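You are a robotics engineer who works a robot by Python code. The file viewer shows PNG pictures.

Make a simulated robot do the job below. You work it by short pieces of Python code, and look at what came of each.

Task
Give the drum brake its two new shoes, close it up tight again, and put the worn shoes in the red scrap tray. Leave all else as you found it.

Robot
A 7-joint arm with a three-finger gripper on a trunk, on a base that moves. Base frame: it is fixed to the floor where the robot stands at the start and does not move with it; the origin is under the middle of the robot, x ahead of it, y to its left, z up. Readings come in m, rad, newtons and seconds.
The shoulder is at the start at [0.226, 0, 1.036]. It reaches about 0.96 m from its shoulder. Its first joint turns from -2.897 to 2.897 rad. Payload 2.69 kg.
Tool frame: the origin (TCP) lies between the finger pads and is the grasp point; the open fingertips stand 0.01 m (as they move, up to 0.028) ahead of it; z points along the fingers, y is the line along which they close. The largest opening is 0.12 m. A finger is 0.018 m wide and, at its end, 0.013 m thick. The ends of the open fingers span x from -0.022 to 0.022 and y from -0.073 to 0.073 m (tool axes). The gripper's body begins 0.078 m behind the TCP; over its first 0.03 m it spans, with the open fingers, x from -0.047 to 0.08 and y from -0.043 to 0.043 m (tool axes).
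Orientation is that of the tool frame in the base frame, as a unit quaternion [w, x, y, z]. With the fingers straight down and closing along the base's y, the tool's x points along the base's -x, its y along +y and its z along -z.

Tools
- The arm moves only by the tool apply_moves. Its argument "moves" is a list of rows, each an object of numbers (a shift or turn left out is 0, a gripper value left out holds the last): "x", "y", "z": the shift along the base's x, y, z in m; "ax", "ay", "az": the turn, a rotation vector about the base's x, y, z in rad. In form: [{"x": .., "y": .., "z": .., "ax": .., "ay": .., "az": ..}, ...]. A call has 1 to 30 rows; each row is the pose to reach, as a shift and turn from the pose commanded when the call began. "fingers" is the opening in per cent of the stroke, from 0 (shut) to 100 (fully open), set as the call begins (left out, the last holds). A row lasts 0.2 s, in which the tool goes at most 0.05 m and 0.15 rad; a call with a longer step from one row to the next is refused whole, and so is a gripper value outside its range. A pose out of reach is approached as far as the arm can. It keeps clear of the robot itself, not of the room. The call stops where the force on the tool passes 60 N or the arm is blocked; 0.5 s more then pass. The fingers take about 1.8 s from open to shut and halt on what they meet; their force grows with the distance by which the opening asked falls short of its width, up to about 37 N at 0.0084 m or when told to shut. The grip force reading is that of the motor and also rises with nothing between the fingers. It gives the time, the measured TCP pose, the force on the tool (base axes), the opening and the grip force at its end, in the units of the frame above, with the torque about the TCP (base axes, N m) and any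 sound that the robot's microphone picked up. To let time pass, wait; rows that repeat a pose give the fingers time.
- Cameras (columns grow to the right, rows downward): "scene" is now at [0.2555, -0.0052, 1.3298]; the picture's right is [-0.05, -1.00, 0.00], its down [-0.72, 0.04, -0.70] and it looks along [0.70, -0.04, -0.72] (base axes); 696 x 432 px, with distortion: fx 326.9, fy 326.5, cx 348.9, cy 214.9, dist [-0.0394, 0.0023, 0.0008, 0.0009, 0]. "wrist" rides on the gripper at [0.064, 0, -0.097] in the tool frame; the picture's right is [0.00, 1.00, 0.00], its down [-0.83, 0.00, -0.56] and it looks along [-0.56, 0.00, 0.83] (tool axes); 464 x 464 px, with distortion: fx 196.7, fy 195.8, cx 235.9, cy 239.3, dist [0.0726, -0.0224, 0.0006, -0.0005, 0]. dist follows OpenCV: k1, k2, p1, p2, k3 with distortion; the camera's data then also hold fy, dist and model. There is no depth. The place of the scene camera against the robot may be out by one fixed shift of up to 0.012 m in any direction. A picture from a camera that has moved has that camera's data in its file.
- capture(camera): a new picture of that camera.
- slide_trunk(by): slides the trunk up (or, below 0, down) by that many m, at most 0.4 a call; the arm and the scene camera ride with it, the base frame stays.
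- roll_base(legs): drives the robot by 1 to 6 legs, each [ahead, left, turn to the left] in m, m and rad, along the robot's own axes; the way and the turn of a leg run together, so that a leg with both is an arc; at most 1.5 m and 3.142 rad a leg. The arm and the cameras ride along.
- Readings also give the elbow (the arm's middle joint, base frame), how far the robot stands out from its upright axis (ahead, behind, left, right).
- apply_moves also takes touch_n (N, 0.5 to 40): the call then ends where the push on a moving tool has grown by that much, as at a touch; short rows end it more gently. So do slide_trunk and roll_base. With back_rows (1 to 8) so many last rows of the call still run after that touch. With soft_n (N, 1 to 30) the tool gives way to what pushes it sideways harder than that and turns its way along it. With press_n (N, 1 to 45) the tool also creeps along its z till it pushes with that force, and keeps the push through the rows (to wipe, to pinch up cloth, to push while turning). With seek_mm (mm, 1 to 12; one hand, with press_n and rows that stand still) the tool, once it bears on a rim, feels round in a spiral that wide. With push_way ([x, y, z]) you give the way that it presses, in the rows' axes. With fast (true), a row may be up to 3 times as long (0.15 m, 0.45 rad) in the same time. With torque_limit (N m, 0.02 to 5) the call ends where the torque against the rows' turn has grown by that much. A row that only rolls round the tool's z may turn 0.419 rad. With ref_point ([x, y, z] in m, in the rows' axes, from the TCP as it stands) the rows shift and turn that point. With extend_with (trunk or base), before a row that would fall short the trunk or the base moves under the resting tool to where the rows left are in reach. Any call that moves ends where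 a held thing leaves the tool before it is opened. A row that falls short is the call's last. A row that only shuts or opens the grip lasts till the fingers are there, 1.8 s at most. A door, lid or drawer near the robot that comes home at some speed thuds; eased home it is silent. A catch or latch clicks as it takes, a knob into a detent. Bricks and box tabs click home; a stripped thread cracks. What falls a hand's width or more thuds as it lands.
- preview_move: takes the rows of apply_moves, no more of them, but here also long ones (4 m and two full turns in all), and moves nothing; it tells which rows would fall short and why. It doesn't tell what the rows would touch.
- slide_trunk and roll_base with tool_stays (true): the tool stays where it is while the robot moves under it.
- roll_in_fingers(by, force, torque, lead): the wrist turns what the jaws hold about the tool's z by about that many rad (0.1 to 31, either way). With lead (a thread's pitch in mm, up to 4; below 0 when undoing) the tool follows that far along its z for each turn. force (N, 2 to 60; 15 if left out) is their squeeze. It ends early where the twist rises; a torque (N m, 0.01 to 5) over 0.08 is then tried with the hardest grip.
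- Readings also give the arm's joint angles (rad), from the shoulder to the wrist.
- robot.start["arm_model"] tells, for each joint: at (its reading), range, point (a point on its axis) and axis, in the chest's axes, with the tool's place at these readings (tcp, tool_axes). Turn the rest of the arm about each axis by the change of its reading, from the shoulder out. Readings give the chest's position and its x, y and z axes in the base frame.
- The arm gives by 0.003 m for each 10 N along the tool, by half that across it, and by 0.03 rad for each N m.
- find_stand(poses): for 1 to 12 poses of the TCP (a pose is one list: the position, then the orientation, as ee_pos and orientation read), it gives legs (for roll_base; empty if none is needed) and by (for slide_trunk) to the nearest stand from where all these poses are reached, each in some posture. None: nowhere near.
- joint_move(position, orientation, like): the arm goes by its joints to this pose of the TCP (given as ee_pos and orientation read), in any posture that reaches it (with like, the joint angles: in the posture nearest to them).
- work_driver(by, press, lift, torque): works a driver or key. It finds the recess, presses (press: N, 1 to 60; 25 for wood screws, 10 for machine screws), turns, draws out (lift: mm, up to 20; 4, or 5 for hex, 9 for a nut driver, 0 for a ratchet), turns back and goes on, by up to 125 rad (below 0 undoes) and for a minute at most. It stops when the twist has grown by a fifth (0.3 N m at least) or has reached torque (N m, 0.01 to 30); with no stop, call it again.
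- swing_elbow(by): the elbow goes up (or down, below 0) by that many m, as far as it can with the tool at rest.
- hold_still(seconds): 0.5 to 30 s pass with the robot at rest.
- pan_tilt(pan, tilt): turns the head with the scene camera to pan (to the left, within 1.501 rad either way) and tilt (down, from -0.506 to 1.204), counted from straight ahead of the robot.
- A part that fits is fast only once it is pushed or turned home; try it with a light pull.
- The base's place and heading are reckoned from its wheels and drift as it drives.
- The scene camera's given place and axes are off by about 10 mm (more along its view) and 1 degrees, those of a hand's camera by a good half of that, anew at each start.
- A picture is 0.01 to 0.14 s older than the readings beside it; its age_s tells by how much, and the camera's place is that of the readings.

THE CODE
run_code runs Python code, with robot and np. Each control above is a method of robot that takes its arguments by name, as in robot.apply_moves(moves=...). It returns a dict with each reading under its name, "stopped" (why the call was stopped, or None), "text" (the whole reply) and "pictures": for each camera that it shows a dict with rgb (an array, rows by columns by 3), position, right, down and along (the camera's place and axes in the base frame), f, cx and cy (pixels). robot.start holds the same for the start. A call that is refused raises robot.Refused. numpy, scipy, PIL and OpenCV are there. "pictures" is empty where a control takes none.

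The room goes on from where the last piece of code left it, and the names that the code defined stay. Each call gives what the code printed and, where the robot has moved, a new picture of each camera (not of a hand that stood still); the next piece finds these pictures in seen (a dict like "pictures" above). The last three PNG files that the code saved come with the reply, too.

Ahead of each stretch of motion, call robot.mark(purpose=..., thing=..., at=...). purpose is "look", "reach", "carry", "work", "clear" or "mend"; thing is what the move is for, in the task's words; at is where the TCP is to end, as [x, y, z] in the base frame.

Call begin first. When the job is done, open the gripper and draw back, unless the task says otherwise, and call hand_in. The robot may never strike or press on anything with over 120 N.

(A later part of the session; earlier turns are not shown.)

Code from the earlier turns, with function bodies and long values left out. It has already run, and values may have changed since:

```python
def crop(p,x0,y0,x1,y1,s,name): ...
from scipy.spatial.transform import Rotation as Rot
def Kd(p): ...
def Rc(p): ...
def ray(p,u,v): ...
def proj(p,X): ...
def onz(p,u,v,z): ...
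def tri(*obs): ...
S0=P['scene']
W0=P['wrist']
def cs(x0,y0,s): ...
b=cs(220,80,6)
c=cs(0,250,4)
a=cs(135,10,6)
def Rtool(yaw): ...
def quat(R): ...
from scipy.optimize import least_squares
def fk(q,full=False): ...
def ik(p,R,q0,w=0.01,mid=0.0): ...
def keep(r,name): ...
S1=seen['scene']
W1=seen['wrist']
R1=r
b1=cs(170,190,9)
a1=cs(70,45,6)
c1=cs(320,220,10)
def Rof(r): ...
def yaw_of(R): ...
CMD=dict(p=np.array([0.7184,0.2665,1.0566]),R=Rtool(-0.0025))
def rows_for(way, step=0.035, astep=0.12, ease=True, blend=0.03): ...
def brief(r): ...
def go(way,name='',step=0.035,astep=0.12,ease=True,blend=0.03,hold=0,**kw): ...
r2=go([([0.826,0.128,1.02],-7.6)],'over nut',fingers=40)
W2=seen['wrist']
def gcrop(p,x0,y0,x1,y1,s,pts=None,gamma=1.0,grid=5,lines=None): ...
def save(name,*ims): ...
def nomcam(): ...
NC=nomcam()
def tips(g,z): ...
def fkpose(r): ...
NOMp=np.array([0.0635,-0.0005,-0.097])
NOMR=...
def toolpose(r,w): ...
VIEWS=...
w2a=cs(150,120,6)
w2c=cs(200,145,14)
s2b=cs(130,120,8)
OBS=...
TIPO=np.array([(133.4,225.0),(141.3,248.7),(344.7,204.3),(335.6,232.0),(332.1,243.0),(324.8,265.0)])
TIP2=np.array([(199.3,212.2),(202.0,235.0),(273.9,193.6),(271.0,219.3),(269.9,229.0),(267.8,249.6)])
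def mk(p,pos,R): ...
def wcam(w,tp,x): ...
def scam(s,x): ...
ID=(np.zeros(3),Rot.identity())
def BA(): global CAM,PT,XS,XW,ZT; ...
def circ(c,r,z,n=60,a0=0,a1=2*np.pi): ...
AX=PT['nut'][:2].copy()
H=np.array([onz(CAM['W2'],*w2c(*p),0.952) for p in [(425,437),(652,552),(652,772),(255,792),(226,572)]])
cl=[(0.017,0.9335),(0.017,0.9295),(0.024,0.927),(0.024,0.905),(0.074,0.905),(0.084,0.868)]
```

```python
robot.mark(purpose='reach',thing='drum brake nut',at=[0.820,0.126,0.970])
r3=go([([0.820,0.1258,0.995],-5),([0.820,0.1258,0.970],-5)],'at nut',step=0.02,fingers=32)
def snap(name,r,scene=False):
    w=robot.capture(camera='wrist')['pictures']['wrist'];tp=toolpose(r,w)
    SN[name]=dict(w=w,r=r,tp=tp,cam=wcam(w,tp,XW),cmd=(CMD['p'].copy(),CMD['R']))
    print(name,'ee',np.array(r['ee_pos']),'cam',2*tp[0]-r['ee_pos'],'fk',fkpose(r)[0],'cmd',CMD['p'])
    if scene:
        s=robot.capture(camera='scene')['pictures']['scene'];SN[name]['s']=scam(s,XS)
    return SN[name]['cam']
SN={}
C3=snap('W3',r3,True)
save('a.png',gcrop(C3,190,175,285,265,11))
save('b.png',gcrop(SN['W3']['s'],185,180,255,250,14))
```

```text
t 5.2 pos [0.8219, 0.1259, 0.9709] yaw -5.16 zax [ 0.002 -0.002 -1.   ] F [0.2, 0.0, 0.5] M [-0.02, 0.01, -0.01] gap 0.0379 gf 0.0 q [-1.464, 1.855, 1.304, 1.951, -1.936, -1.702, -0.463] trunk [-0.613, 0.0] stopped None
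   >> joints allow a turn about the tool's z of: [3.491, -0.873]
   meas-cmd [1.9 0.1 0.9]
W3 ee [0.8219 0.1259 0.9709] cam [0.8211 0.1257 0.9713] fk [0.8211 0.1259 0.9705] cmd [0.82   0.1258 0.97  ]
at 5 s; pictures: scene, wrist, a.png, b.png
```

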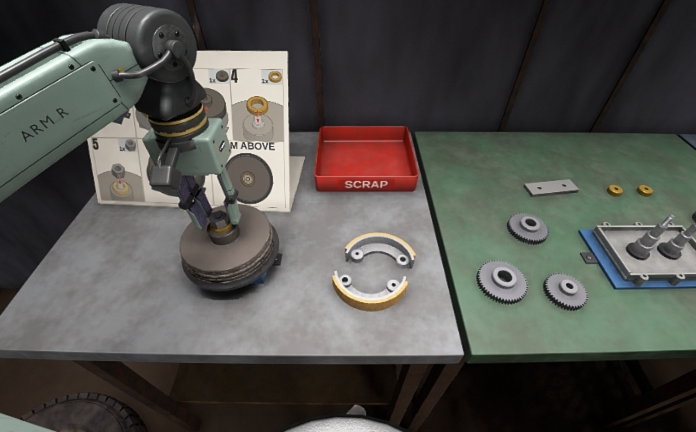

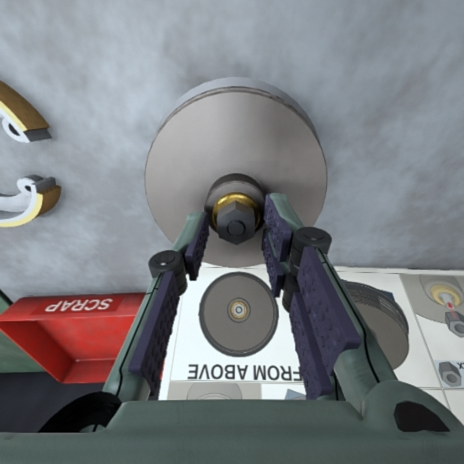

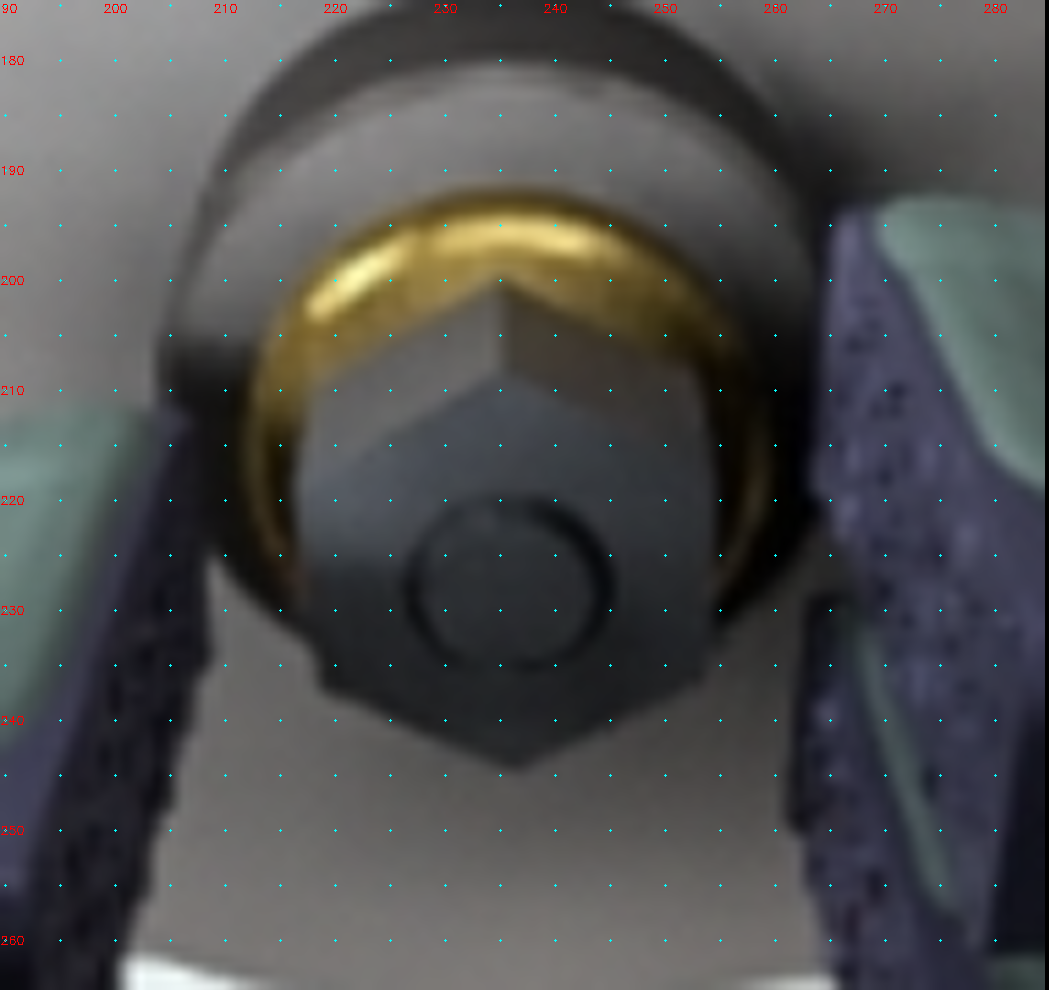

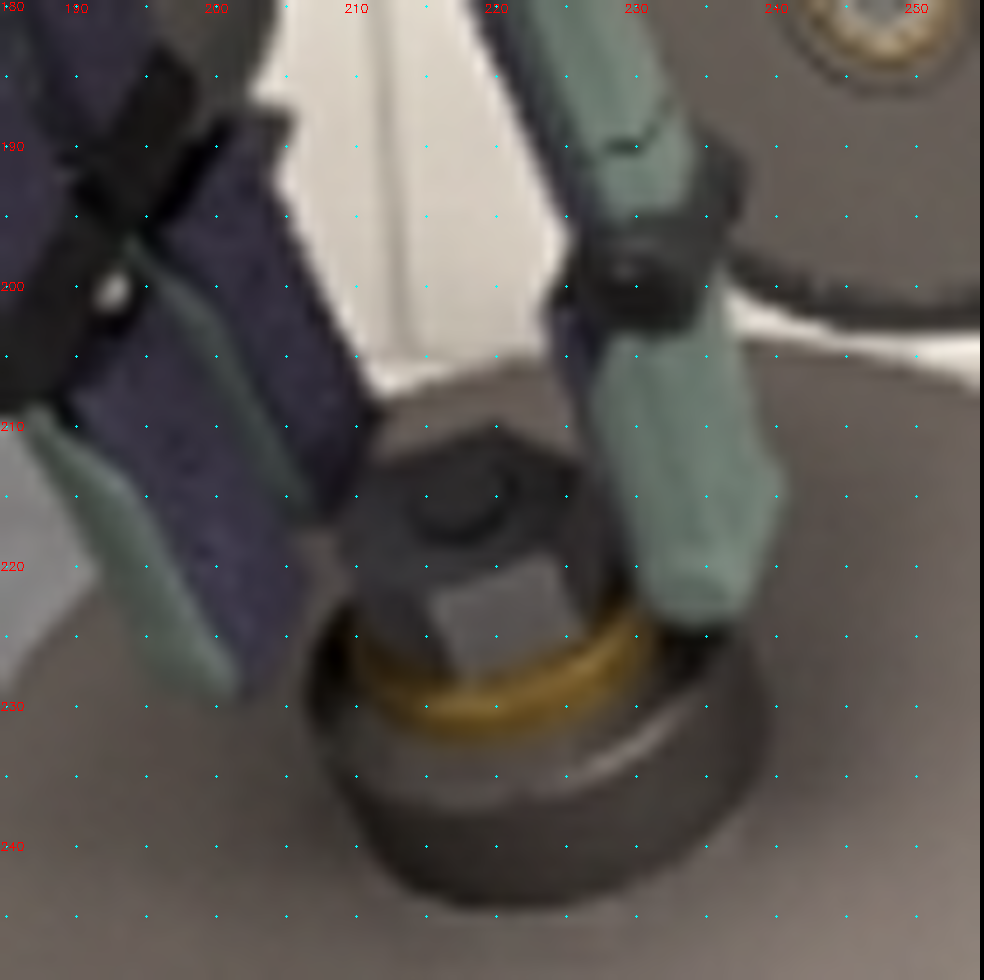

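```python
VIEWS['W3']=(SN['W3']['w'],SN['W3']['tp'],1)
OBS['nut']['W3']=(235.8,228.1)
OBS['nc_t']=dict(W2=w2c(425,437),S1=b1(408,292),W3=(235.3,208.2))
OBS['nc_b']=dict(W2=w2c(430,376),S1=b1(428,343),W3=(235.2,199.8))
OBS['nc_f']=dict(S1=b1(460,175),W3=(236.3,244.8))
save('a.png',gcrop(C3,220,290,260,330,10),gcrop(C3,10,170,50,210,10),gcrop(C3,430,360,464,400,10))
TC=wcam(W0,ID,XW)
for z in (0.016,0.018,0.020):
    Hh=np.array([onz(TC,*p,z) for p in [(235.3,208.2),(236.3,244.8),(218.5,237),(253.7,236.5),(216,218),(255.3,217.3)]])
    print(z,onz(TC,235.8,228.1,z),Hh.mean(0),np.linalg.norm(Hh-Hh.mean(0),axis=1))
BA()
```

```text
0.016 [0.0033 0.     0.016 ] [0.0037 0.0001 0.016 ] [0.0135 0.0136 0.0135 0.0136 0.0141 0.0141]
0.018 [0.0021 0.     0.018 ] [0.0025 0.0001 0.018 ] [0.0137 0.0138 0.0138 0.0138 0.0143 0.0143]
0.02 [0.0009 0.     0.02  ] [0.0014 0.0001 0.02  ] [0.014  0.0141 0.014  0.0141 0.0146 0.0146]
cost 54.36947160740905 91 XW [ 0.0035  0.0003  0.0042 -0.0012  0.0022  0.0008] [0.0004 0.0006 0.0006 0.0037 0.0026 0.0025] XS [ 0.0009  0.0105  0.0098 -0.0028 -0.001   0.0018] base [ 0.0013 -0.0007 -0.0014] tips [0.0099 0.0272 0.0003] [0.0004 0.0005 0.0004]
[[ 0.0002  0.      0.0001  0.0019  0.0005 -0.0003]
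 [-0.      0.0002 -0.0003 -0.     -0.      0.0013]
 [-0.0005 -0.0006  0.0001 -0.0019 -0.0004 -0.0005]
 [ 0.0002  0.0003  0.0002  0.0001 -0.0001 -0.0001]]
nut [0.8206 0.1263 0.9515] [0.0008 0.0005 0.0013] {'S0': [-0.4, 0.1], 'S1': [0.2, 0.1], 'W0': [-0.2, 0.1], 'W2': [0.1, 0.2], 'W3': [-0.0, -0.1]}
fa [0.9745 0.1164 0.8992] [0.0018 0.0009 0.0017] {'S0': [0.2, 0.1], 'S1': [0.0, -0.0], 'W0': [0.0, 0.4], 'W1': [0.2, 0.1], 'W2': [-0.0, -0.2]}
n5 [1.0153 0.3914 0.9091] [0.0021 0.0015 0.0018] {'S0': [-0.2, 0.3], 'S1': [0.0, 0.1], 'W0': [-0.4, -0.3], 'W1': [0.1, 0.2], 'W2': [0.0, 0.2]}
n5i [1.0371 0.3526 0.9549] [0.0023 0.0015 0.0017] {'S0': [-0.1, -0.2], 'S1': [0.1, 0.2], 'W1': [0.0, -0.0], 'W2': [0.0, 0.1]}
red5 [1.0018 0.3931 0.8847] [0.002  0.0015 0.0019] {'S0': [-0.3, -0.1], 'S1': [0.0, -0.1], 'W0': [-0.1, -0.2], 'W1': [-0.0, 0.1], 'W2': [-0.0, -0.1]}
n6 [1.0167 0.2641 0.9393] [0.0022 0.001  0.0016] {'S0': [0.4, -0.5], 'S1': [-0.1, 0.2], 'W0': [0.2, 0.3], 'W1': [0.0, -0.4]}
tFL [0.6709 0.5038 0.8372] [0.0011 0.0021 0.0022] {'S0': [0.0, 0.0], 'W0': [0.3, 0.2], 'W1': [-0.2, -0.1]}
tFR [ 0.6314 -0.2357  0.8335] [0.0023 0.0026 0.0042] {'S0': [0.3, -0.0], 'S1': [-0.2, 0.0]}
hFs [ 0.8115 -0.0915  0.8523] [0.0012 0.0017 0.0021] {'S0': [-0.1, 0.0], 'S1': [-0.0, 0.1], 'W2': [-0.0, 0.1]}
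hNb [ 0.7572 -0.0675  0.8543] [0.0027 0.0015 0.0037] {'S0': [0.0, 0.0], 'S1': [-0.0, -0.0]}
hNs [ 0.7437 -0.1464  0.8532] [0.0028 0.002  0.0039] {'S0': [0.1, 0.0], 'S1': [-0.1, -0.0]}
hFb [ 0.7956 -0.1705  0.8516] [0.0034 0.0023 0.0042] {'S0': [0.0, 0.0], 'S1': [-0.0, -0.0]}
trayFR [ 0.9859 -0.2325  0.8815] [0.0023 0.0027 0.0023] {'S0': [-0.4, -0.1], 'S1': [0.2, -0.1], 'W0': [0.3, -0.3], 'W2': [-0.2, 0.1]}
ctr [1.0793 0.0172 1.105 ] [0.009  0.0015 0.003 ] {'S0': [0.1, 0.1], 'S1': [-0.1, -0.1]}
ctl [1.137  0.4368 1.1034] [0.0065 0.0042 0.0025] {'S0': [0.1, 0.1], 'S1': [-0.1, -0.1]}
cbr [0.9432 0.0382 0.8332] [0.0049 0.0015 0.0045] {'S0': [0.2, 0.1], 'S1': [-0.1, -0.1]}
nc_t [0.8058 0.1273 0.9526] [0.0008 0.0005 0.0016] {'W2': [-0.1, 0.1], 'S1': [-0.1, 0.0], 'W3': [0.0, -0.1]}
nc_b [0.8056 0.1272 0.94  ] [0.0008 0.0005 0.0016] {'W2': [-0.1, -0.1], 'S1': [0.1, -0.0], 'W3': [0.1, 0.1]}
nc_f [0.8349 0.1253 0.9509] [0.0013 0.0005 0.0018] {'S1': [-0.1, 0.4], 'W3': [-0.1, 0.1]}
[-0.4 -0.7  0.2  1.   0.5  0.2 -0.3  0.3 -0.6 -0.  -0.5 -0.5  0.3 -0.
  0.1 -0.3  0.6  0.1  0.4 -0.7  0.2 -0.  -0.2 -0.4  0.5 -1.3  0.4 -4.4]
at 5 s; pictures: a.png
```

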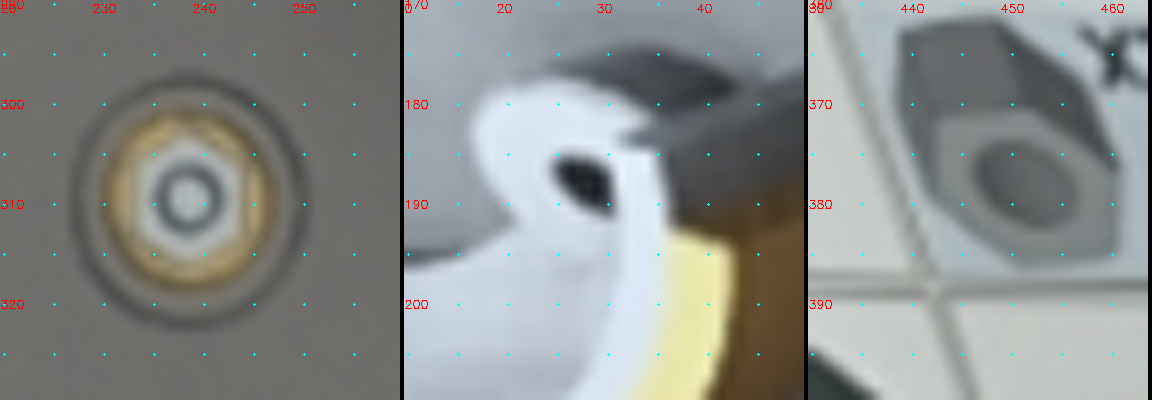

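```python
OBS['fa']['W3']=(238.3,309.4);OBS['n5i']['W3']=(451.2,378)
robot.mark(purpose='reach',thing='drum brake nut',at=[0.820,0.126,0.9695])
r4=go([([0.8188,0.1259,0.9685],-5)],'at nut2',fingers=27)
C4=snap('W4',r4)
robot.mark(purpose='work',thing='drum brake nut',at=[0.820,0.126,0.972])
r5=keep(robot.roll_in_fingers(by=-6.283,force=20,torque=2.0,lead=-2.0),'undo1');brief(r5)
C5=snap('W5',r5,True)
save('a.png',gcrop(C4,195,175,280,265,8,gamma=.7),gcrop(C5,195,175,280,265,8,gamma=.7))
save('b.png',gcrop(SN['W5']['s'],185,180,255,250,14,gamma=.7))
```

```text
t 5.8 pos [0.821, 0.1273, 0.968] yaw -5.16 zax [ 0.002 -0.002 -1.   ] F [0.3, -1.4, 0.1] M [0.01, 0.02, 0.02] gap 0.0321 gf 0.1 q [-1.468, 1.852, 1.306, 1.957, -1.932, -1.698, -0.463] trunk [-0.613, 0.0] stopped None
   >> joints allow a turn about the tool's z of: [3.491, -0.873]
   meas-cmd [ 2.2  1.4 -0.5]
W4 ee [0.821  0.1273 0.968 ] cam [0.8199 0.126  0.9688] fk [0.8203 0.1263 0.9684] cmd [0.8188 0.1259 0.9685]
t 26.8 pos [0.8192, 0.1262, 0.9723] yaw -5.27 zax [ 0.004  0.002 -1.   ] F [-0.3, 0.7, -0.5] M [0.02, 0.0, -0.04] gap 0.0373 gf 0.1 q [-1.405, 1.663, 1.175, 1.96, -1.813, -1.894, -0.522] trunk [-0.614, -0.001] stopped None
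   >> mean force: [-0.22, 0.17, -0.97]
   >> fingers rolled: -6.283
   >> strokes: 3
W5 ee [0.8192 0.1262 0.9723] cam [0.8178 0.1274 0.972 ] fk [0.818  0.1255 0.9728] cmd [0.8188 0.1259 0.9685]
at 27 s; pictures: scene, wrist, a.png, b.png
```

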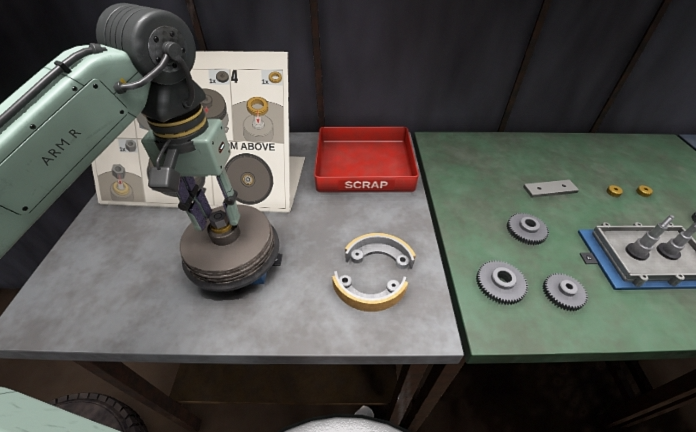

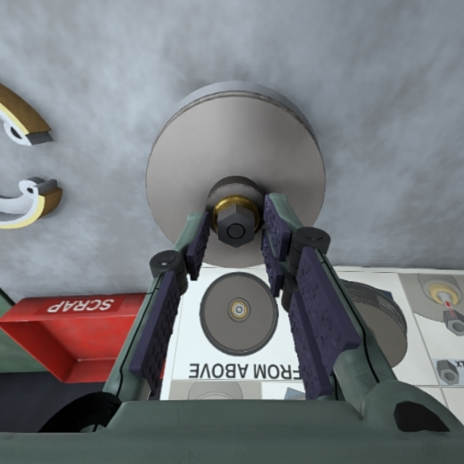

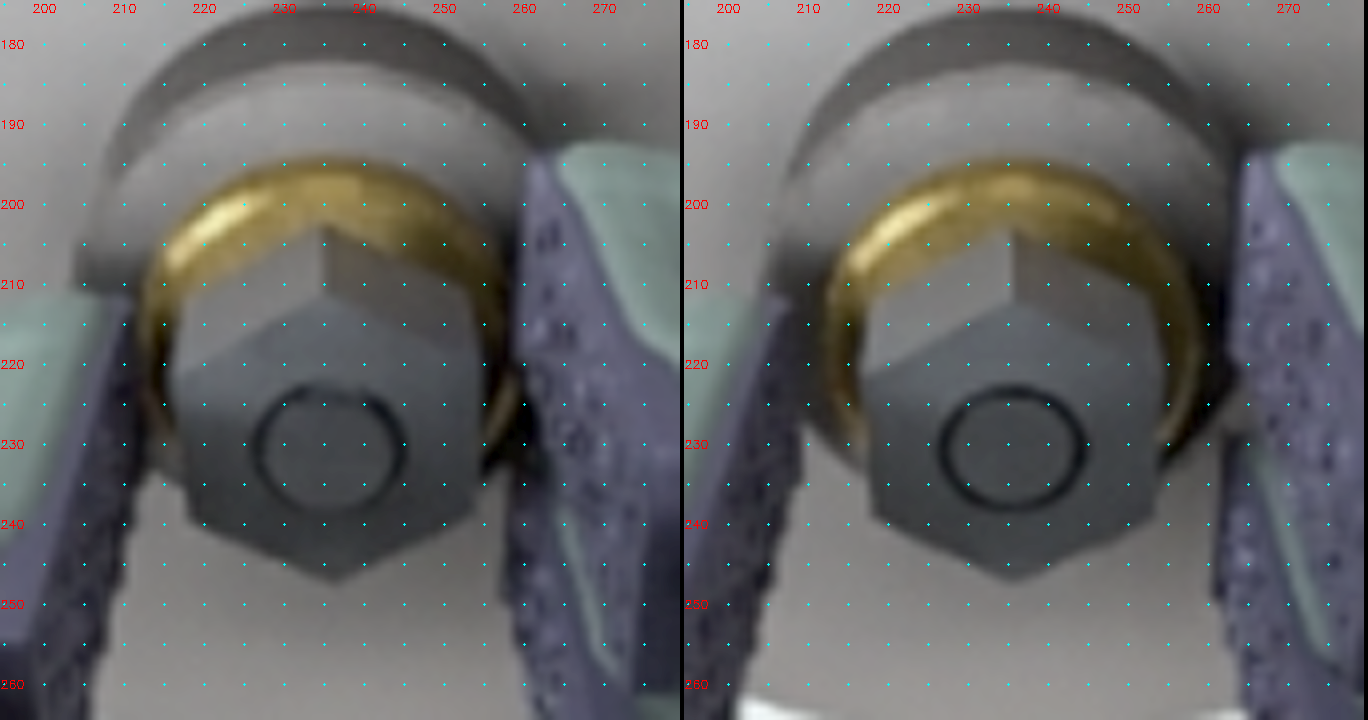

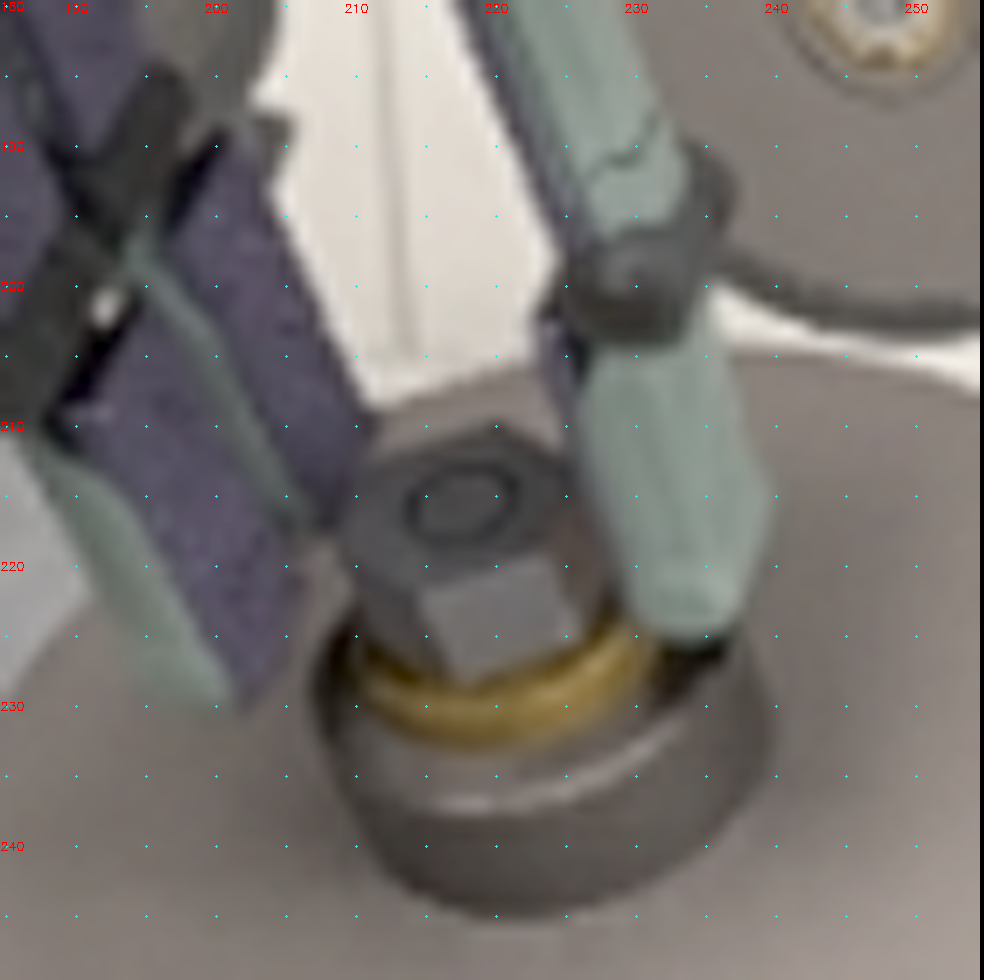

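```python
def avg(cam,n=6):
    ps=[robot.capture(camera=cam)['pictures'][cam] for i in range(n)]
    d=dict(ps[0]);d['rgb']=np.mean([p['rgb'] for p in ps],0).round().astype(np.uint8);return d
A=SN['W3']['s'];B=SN['W5']['s']
save('a.png',gcrop(A,200,203,242,248,16,gamma=.55),gcrop(avg('scene'),200,203,242,248,16,gamma=.55))
from scipy.ndimage import map_coordinates,gaussian_filter
def shift(A,B,x0,y0,x1,y1):
    a_=gaussian_filter(A['rgb'].astype(float).mean(2),.6);b_=gaussian_filter(B['rgb'].astype(float).mean(2),.6)
    yy,xx=np.mgrid[y0:y1,x0:x1]
    f=lambda p:(map_coordinates(b_,[yy+p[1],xx+p[0]],order=3)*p[2]+p[3]-a_[y0:y1,x0:x1]).ravel()
    return least_squares(f,[0,0,1,0]).x
print('nut',shift(A,B,211,217,226,225),shift(A,B,214,207,225,212),'nutbot',shift(A,B,213,224,226,230),'hub',shift(A,B,208,238,236,248),'drum',shift(A,B,185,255,275,290))
print(proj(B,[[*AX,0.952],[*AX,0.954]]))
print(A['position'],B['position'],r4['chest position'],r5['chest position'],r4['robot x, y, heading'],r5['robot x, y, heading'])
```

```text
nut [-0.2687 -0.1099  1.1226 -2.9958] [-0.1724  0.253   0.7516 22.4899] nutbot [-0.5152  0.4187  0.9478 13.1589] hub [0.2635 0.4779 0.9849 2.2594] drum [0.2455 0.37   0.9731 2.8972]
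[[217.7139 216.1708]
 [217.3439 215.2815]]
[ 0.4596 -0.059   1.3153] [ 0.4587 -0.0588  1.3168] [0.33, -0.0527, 1.0364] [0.3292, -0.0535, 1.0381] [0.2056, -0.0517, -0.003] [0.2056, -0.0517, -0.003]
at 27 s; pictures: a.png
```

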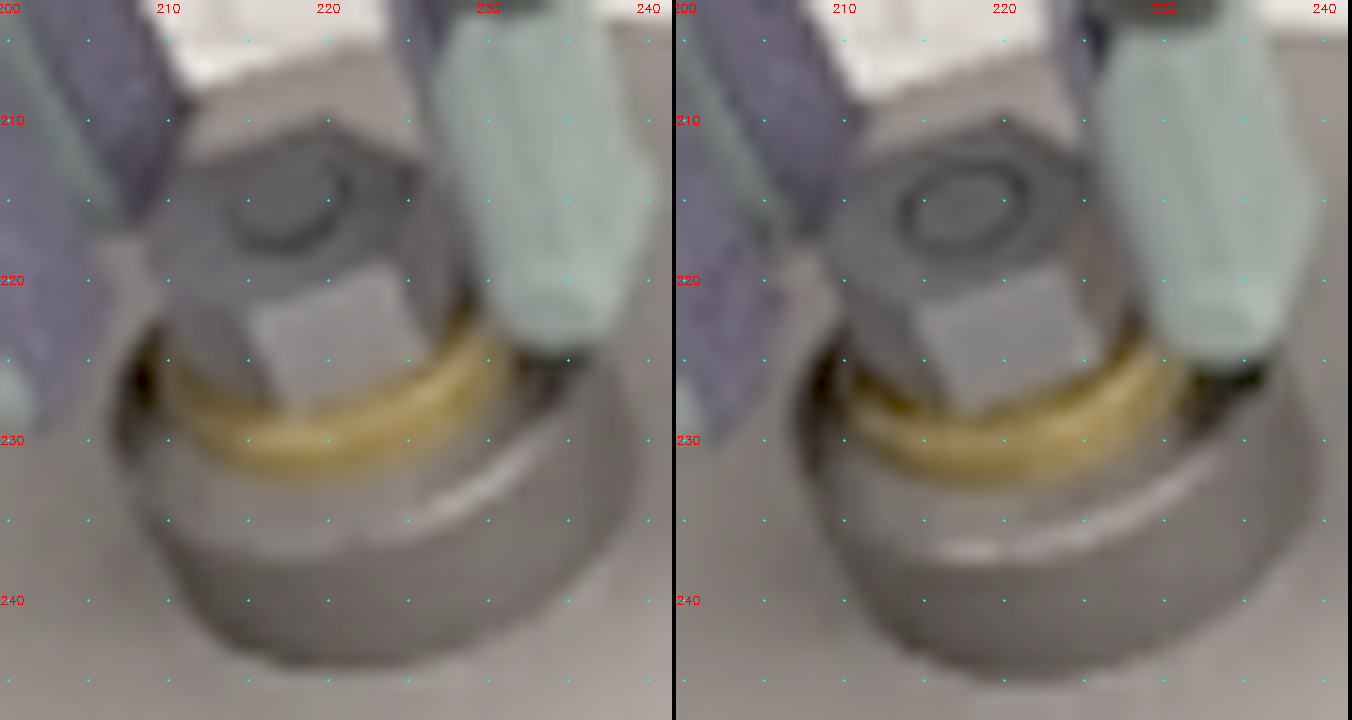

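```python
robot.mark(purpose='work',thing='drum brake nut',at=[0.820,0.126,0.974])
r6=keep(robot.roll_in_fingers(by=-12.566,force=20,torque=0.6,lead=-1.5),'undo2');brief(r6)
C6=snap('W6',r6,True)
save('a.png',gcrop(C5,195,175,280,265,8,gamma=.7),gcrop(C6,195,175,280,265,8,gamma=.7))
B=SN['W6']['s']
save('b.png',gcrop(A,200,200,242,248,16,gamma=.55),gcrop(B,200,200,242,248,16,gamma=.55))
print('nut',shift(A,B,211,217,226,225),'hub',shift(A,B,208,238,236,248),'drum',shift(A,B,185,255,275,290))
```

```text
t 64.2 pos [0.8195, 0.1271, 0.9856] yaw -5.15 zax [ 0.011  0.018 -1.   ] F [0.0, 0.8, -0.6] M [0.01, -0.02, 0.04] gap 0.0373 gf 0.1 q [-1.396, 1.676, 1.148, 1.953, -1.819, -1.918, -0.534] trunk [-0.616, -0.002] stopped None
   >> mean force: [-0.78, -0.42, -3.31]
   >> fingers rolled: -12.566
   >> strokes: 6
W6 ee [0.8195 0.1271 0.9856] cam [0.8183 0.1267 0.9857] fk [0.8176 0.1252 0.9864] cmd [0.8188 0.1259 0.9685]
nut [-0.5189 -0.8888  1.0481 -3.4939] hub [0.4944 0.7206 0.9679 2.6534] drum [0.3257 0.5809 0.9905 1.4566]
at 64 s; pictures: scene, wrist, a.png, b.png
```

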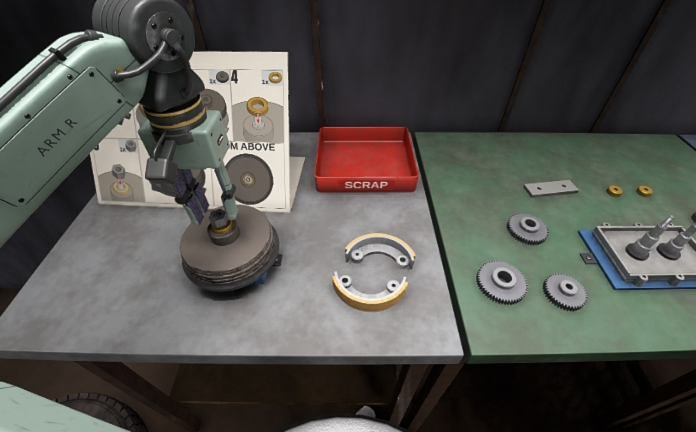

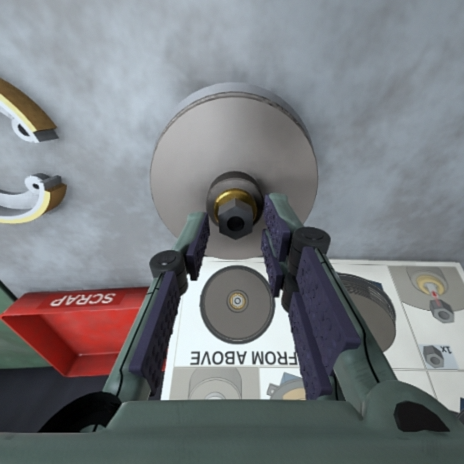

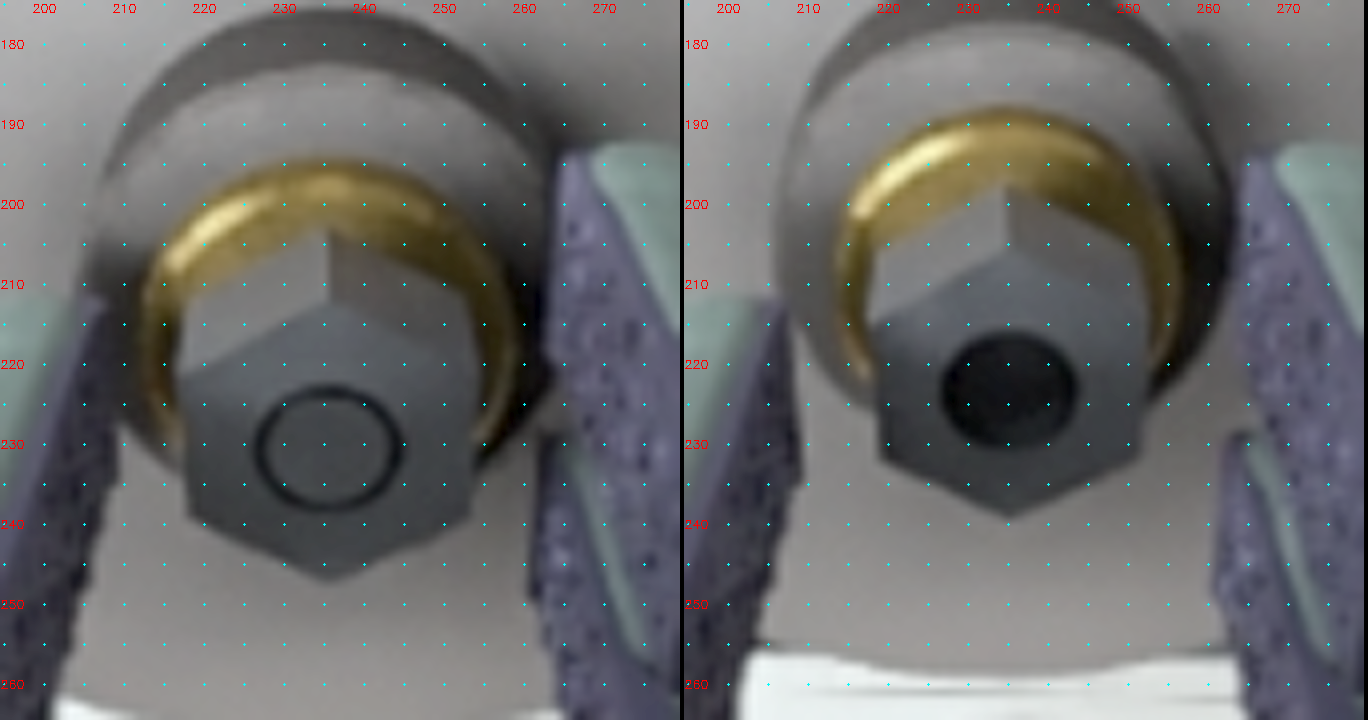

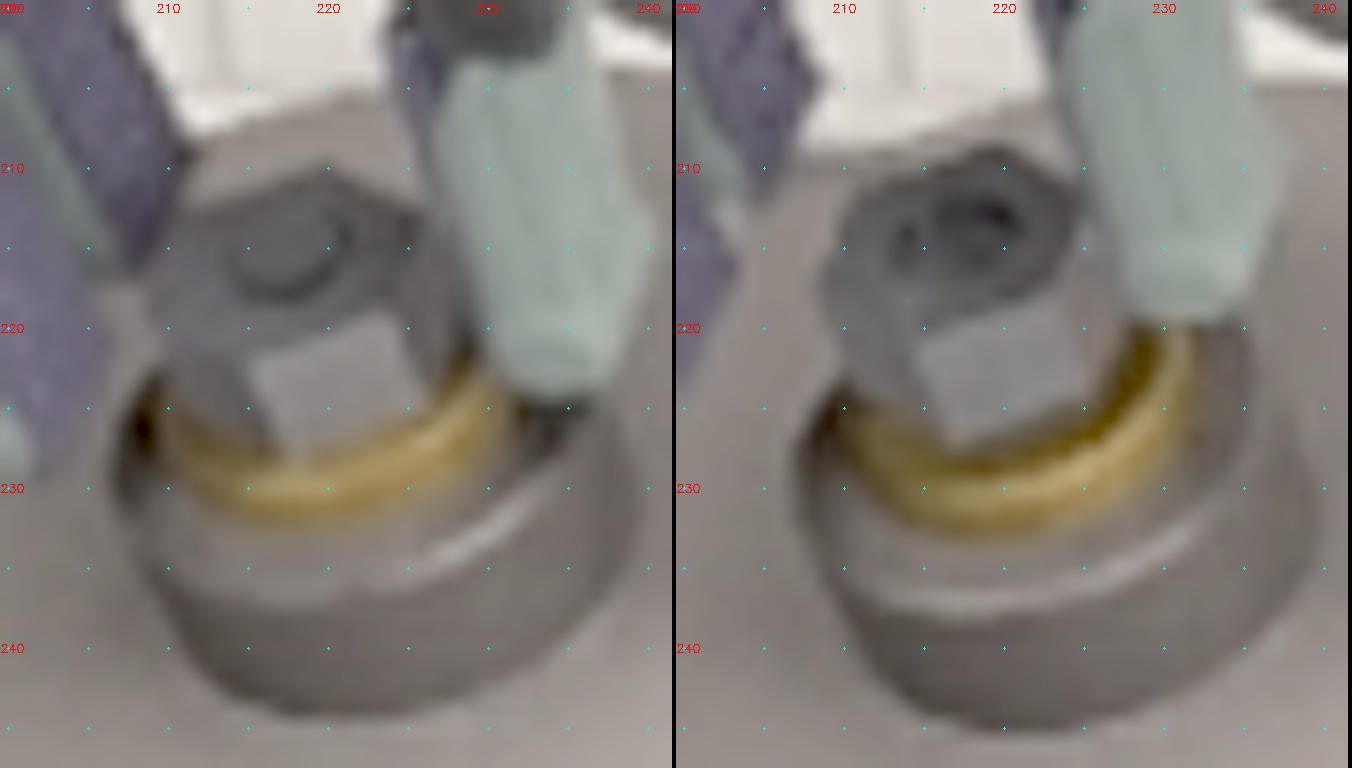

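```python
def sync(name):
    s=SN[name];r=s['r'];fp,fR=fkpose(r)
    CMD['p']=(2*s['tp'][0]+fp)/3;CMD['R']=Rot.concatenate([s['tp'][1],s['tp'][1],fR]).mean()
sync('W6');print(CMD['p'],CMD['R'].as_matrix())
robot.mark(purpose='mend',thing='drum brake nut',at=[0.8203,0.1263,0.9705])
r7=go([([0.8203,0.1263,0.9705],-5)],'regrip nut',step=0.008,touch_n=8)
C7=snap('W7',r7,True)
save('a.png',gcrop(C4,195,175,280,265,8,gamma=.7),gcrop(C7,195,175,280,265,8,gamma=.7))
```

```text
[0.8184 0.1263 0.9859] [[-0.9961  0.0879  0.0108]
 [ 0.0881  0.996   0.0168]
 [-0.0093  0.0177 -0.9998]]
t 65.6 pos [0.8196, 0.1261, 0.9698] yaw -5.27 zax [ 0.     0.006 -1.   ] F [0.5, 0.2, -0.2] M [0.0, 0.02, 0.02] gap 0.0373 gf 0.0 q [-1.429, 1.733, 1.234, 1.96, -1.854, -1.817, -0.504] trunk [-0.616, -0.002] stopped None
   >> joints allow a turn about the tool's z of: [3.491, -1.92]
   meas-cmd [-0.7 -0.2 -0.7]
W7 ee [0.8196 0.1261 0.9698] cam [0.8203 0.1262 0.9688] fk [0.8195 0.1258 0.9678] cmd [0.8203 0.1263 0.9705]
at 66 s; pictures: scene, wrist, a.png
```

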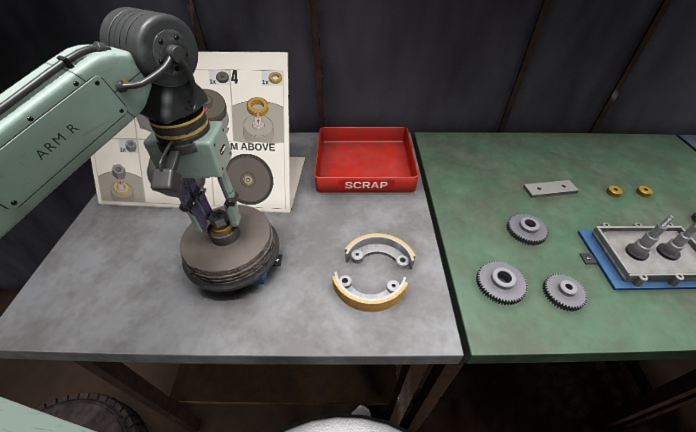

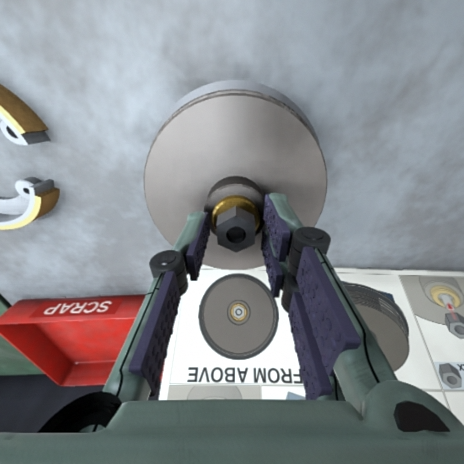

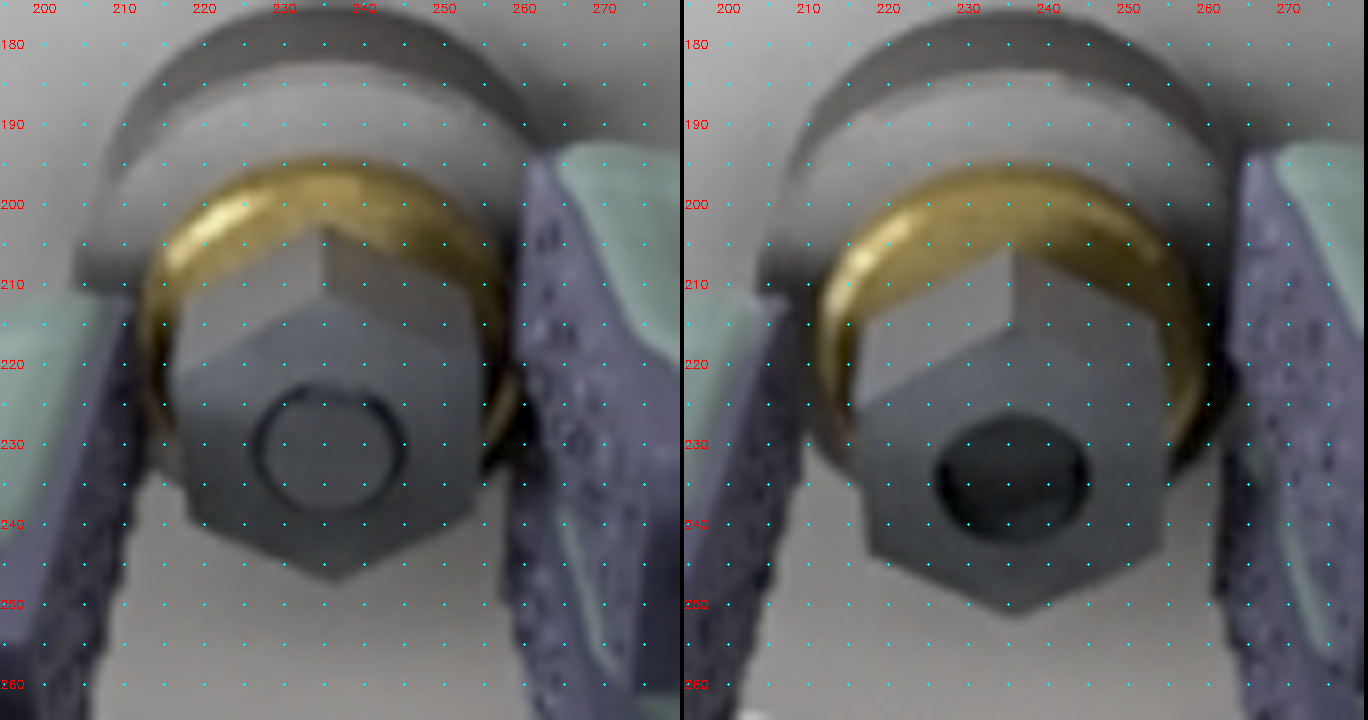

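```python
def grip(f,name='',n=1):
    r=keep(robot.apply_moves(moves=[{}]*n,fingers=f),name);brief(r);return r
sync('W7')
robot.mark(purpose='work',thing='drum brake nut',at=[0.820,0.126,0.995])
r8=grip(10,'grip nut',2)
C8=snap('W8',r8)
P_NUT=CMD['p'].copy();R_NUT=CMD['R']
r9=go([(CMD['p']+[0,0,0.022],CMD['R'])],'lift nut',step=0.002,touch_n=5)
C9=snap('W9',r9,True)
save('a.png',gcrop(C8,195,175,280,265,8,gamma=.7),gcrop(C9,195,175,280,265,8,gamma=.7))
```

```text
t 66.7 pos [0.8197, 0.1262, 0.9697] yaw -5.16 zax [ 0.002 -0.004 -1.   ] F [0.1, 1.1, -0.4] M [0.03, 0.02, 0.0] gap 0.0238 gf 36.9 q [-1.431, 1.73, 1.232, 1.957, -1.857, -1.817, -0.503] trunk [-0.616, -0.002] stopped None
   >> mean force: [0.13, 0.18, -0.13]
   >> joints allow a turn about the tool's z of: [3.491, -1.92]
W8 ee [0.8197 0.1262 0.9697] cam [0.8208 0.1264 0.9688] fk [0.8193 0.1263 0.9681] cmd [0.8198 0.126  0.9688]
t 67.8 pos [0.8197, 0.1262, 0.9697] yaw -5.16 zax [-0.    -0.004 -1.   ] F [-0.9, 0.6, 1.4] M [-0.02, -0.01, -0.03] gap 0.0238 gf 36.7 q [-1.442, 1.763, 1.253, 1.957, -1.878, -1.784, -0.492] trunk [-0.616, -0.002] stopped stopped in row 3: the force on the tool changed by as much as was asked; the commanded pose now lies on the row's line, as far along as the tool got
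   >> joints allow a turn about the tool's z of: [3.491, -1.571]
   >> stopped in row 3: the force on the tool changed by as much as was asked; the commanded pose now lies on the row's line, as far along as the tool got
   meas-cmd [0. 0. 0.]
W9 ee [0.8197 0.1262 0.9697] cam [0.8207 0.1264 0.9688] fk [0.8195 0.1262 0.9685] cmd [0.8197 0.1262 0.9697]
at 68 s; pictures: scene, wrist, a.png
```

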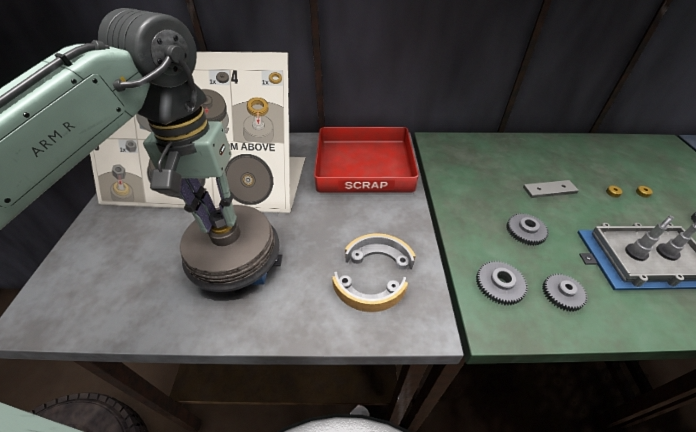

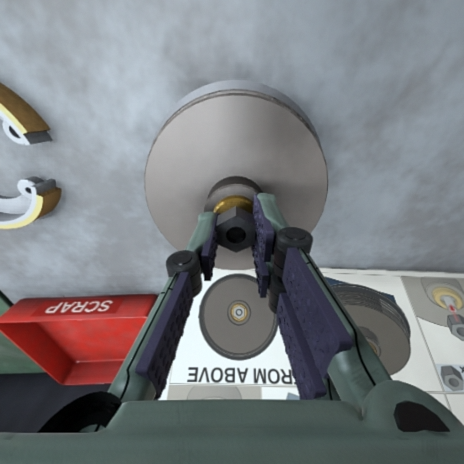

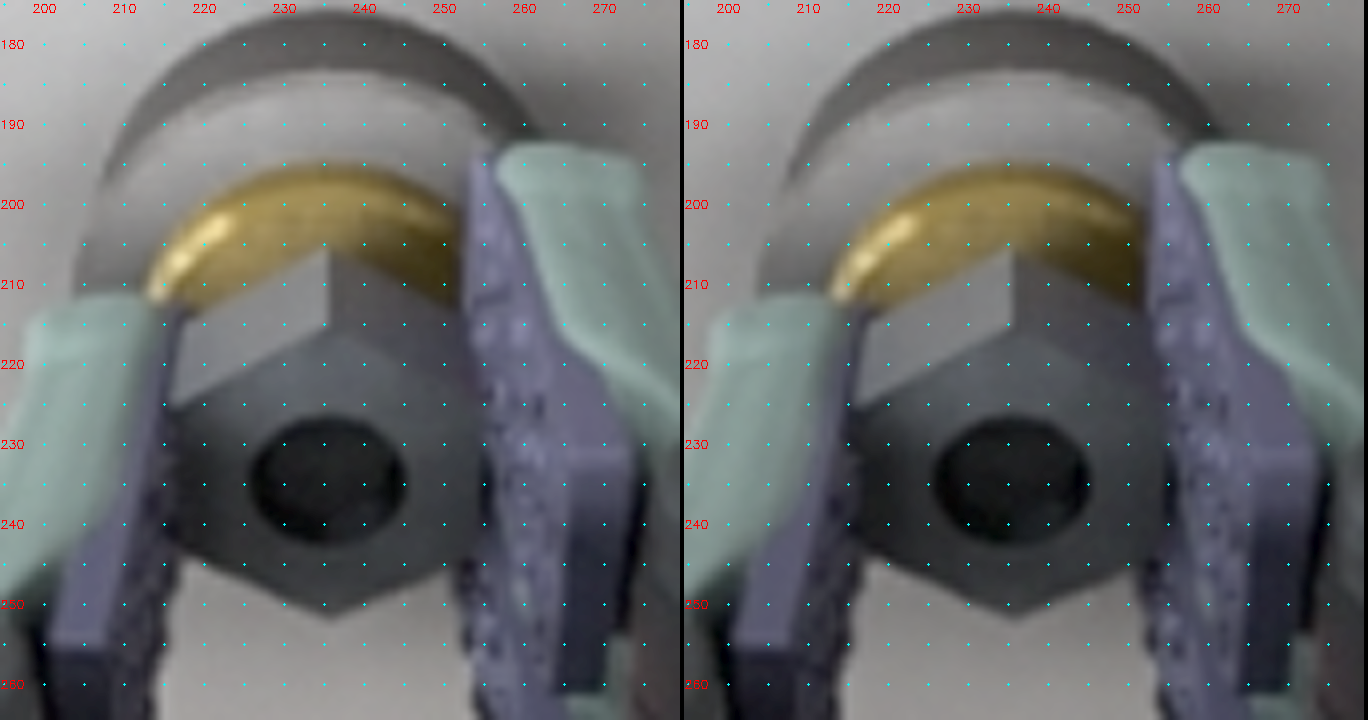

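```python
def roll(deg,dz=0,name='',hold=2,rate=0.41,**kw):
    a_=np.radians(deg);n=int(np.ceil(abs(a_)/rate))
    zt_=-CMD['R'].as_matrix()[:,2]
    rows=[dict(z=dz*(i+1)/n,ax=float(zt_[0]*a_*(i+1)/n),ay=float(zt_[1]*a_*(i+1)/n),az=float(zt_[2]*a_*(i+1)/n)) for i in range(n)]
    rows+=[rows[-1]]*hold
    r=robot.apply_moves(moves=rows,**kw)
    if r['stopped']: CMD['p']=np.array(r['ee_pos']);CMD['R']=Rof(r)
    else: CMD['p']=CMD['p']+[0,0,dz];CMD['R']=Rot.from_rotvec(zt_*a_)*CMD['R']
    keep(r,name);brief(r);print('   cmd',CMD['p']);return r
sync('W9');CMD['R']=Rtool(yaw_of(CMD['R']))
robot.mark(purpose='work',thing='drum brake nut',at=[0.820,0.126,0.975])
r10=roll(120,0.0012,'undo stroke',hold=0)
C10=snap('W10',r10)
save('a.png',gcrop(C9,195,175,280,265,8,gamma=.7),gcrop(C10,195,175,280,265,8,gamma=.7))
```

```text
t 69.5 pos [0.818, 0.1266, 0.9694] yaw 114.91 zax [ 0. -0. -1.] F [-7.5, 2.2, -0.6] M [0.0, -0.12, -0.05] gap 0.0238 gf 36.4 q [-1.492, 1.927, 1.353, 1.962, -1.981, -1.625, -2.527] trunk [-0.616, -0.002] stopped None
   >> joints allow a turn about the tool's z of: [5.585, -0.349]
   cmd [0.82   0.1262 0.9702]
W10 ee [0.818  0.1266 0.9694] cam [0.8184 0.127  0.9703] fk [0.8182 0.1268 0.9686] cmd [0.82   0.1262 0.9702]
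at 69 s; pictures: scene, wrist, a.png
```

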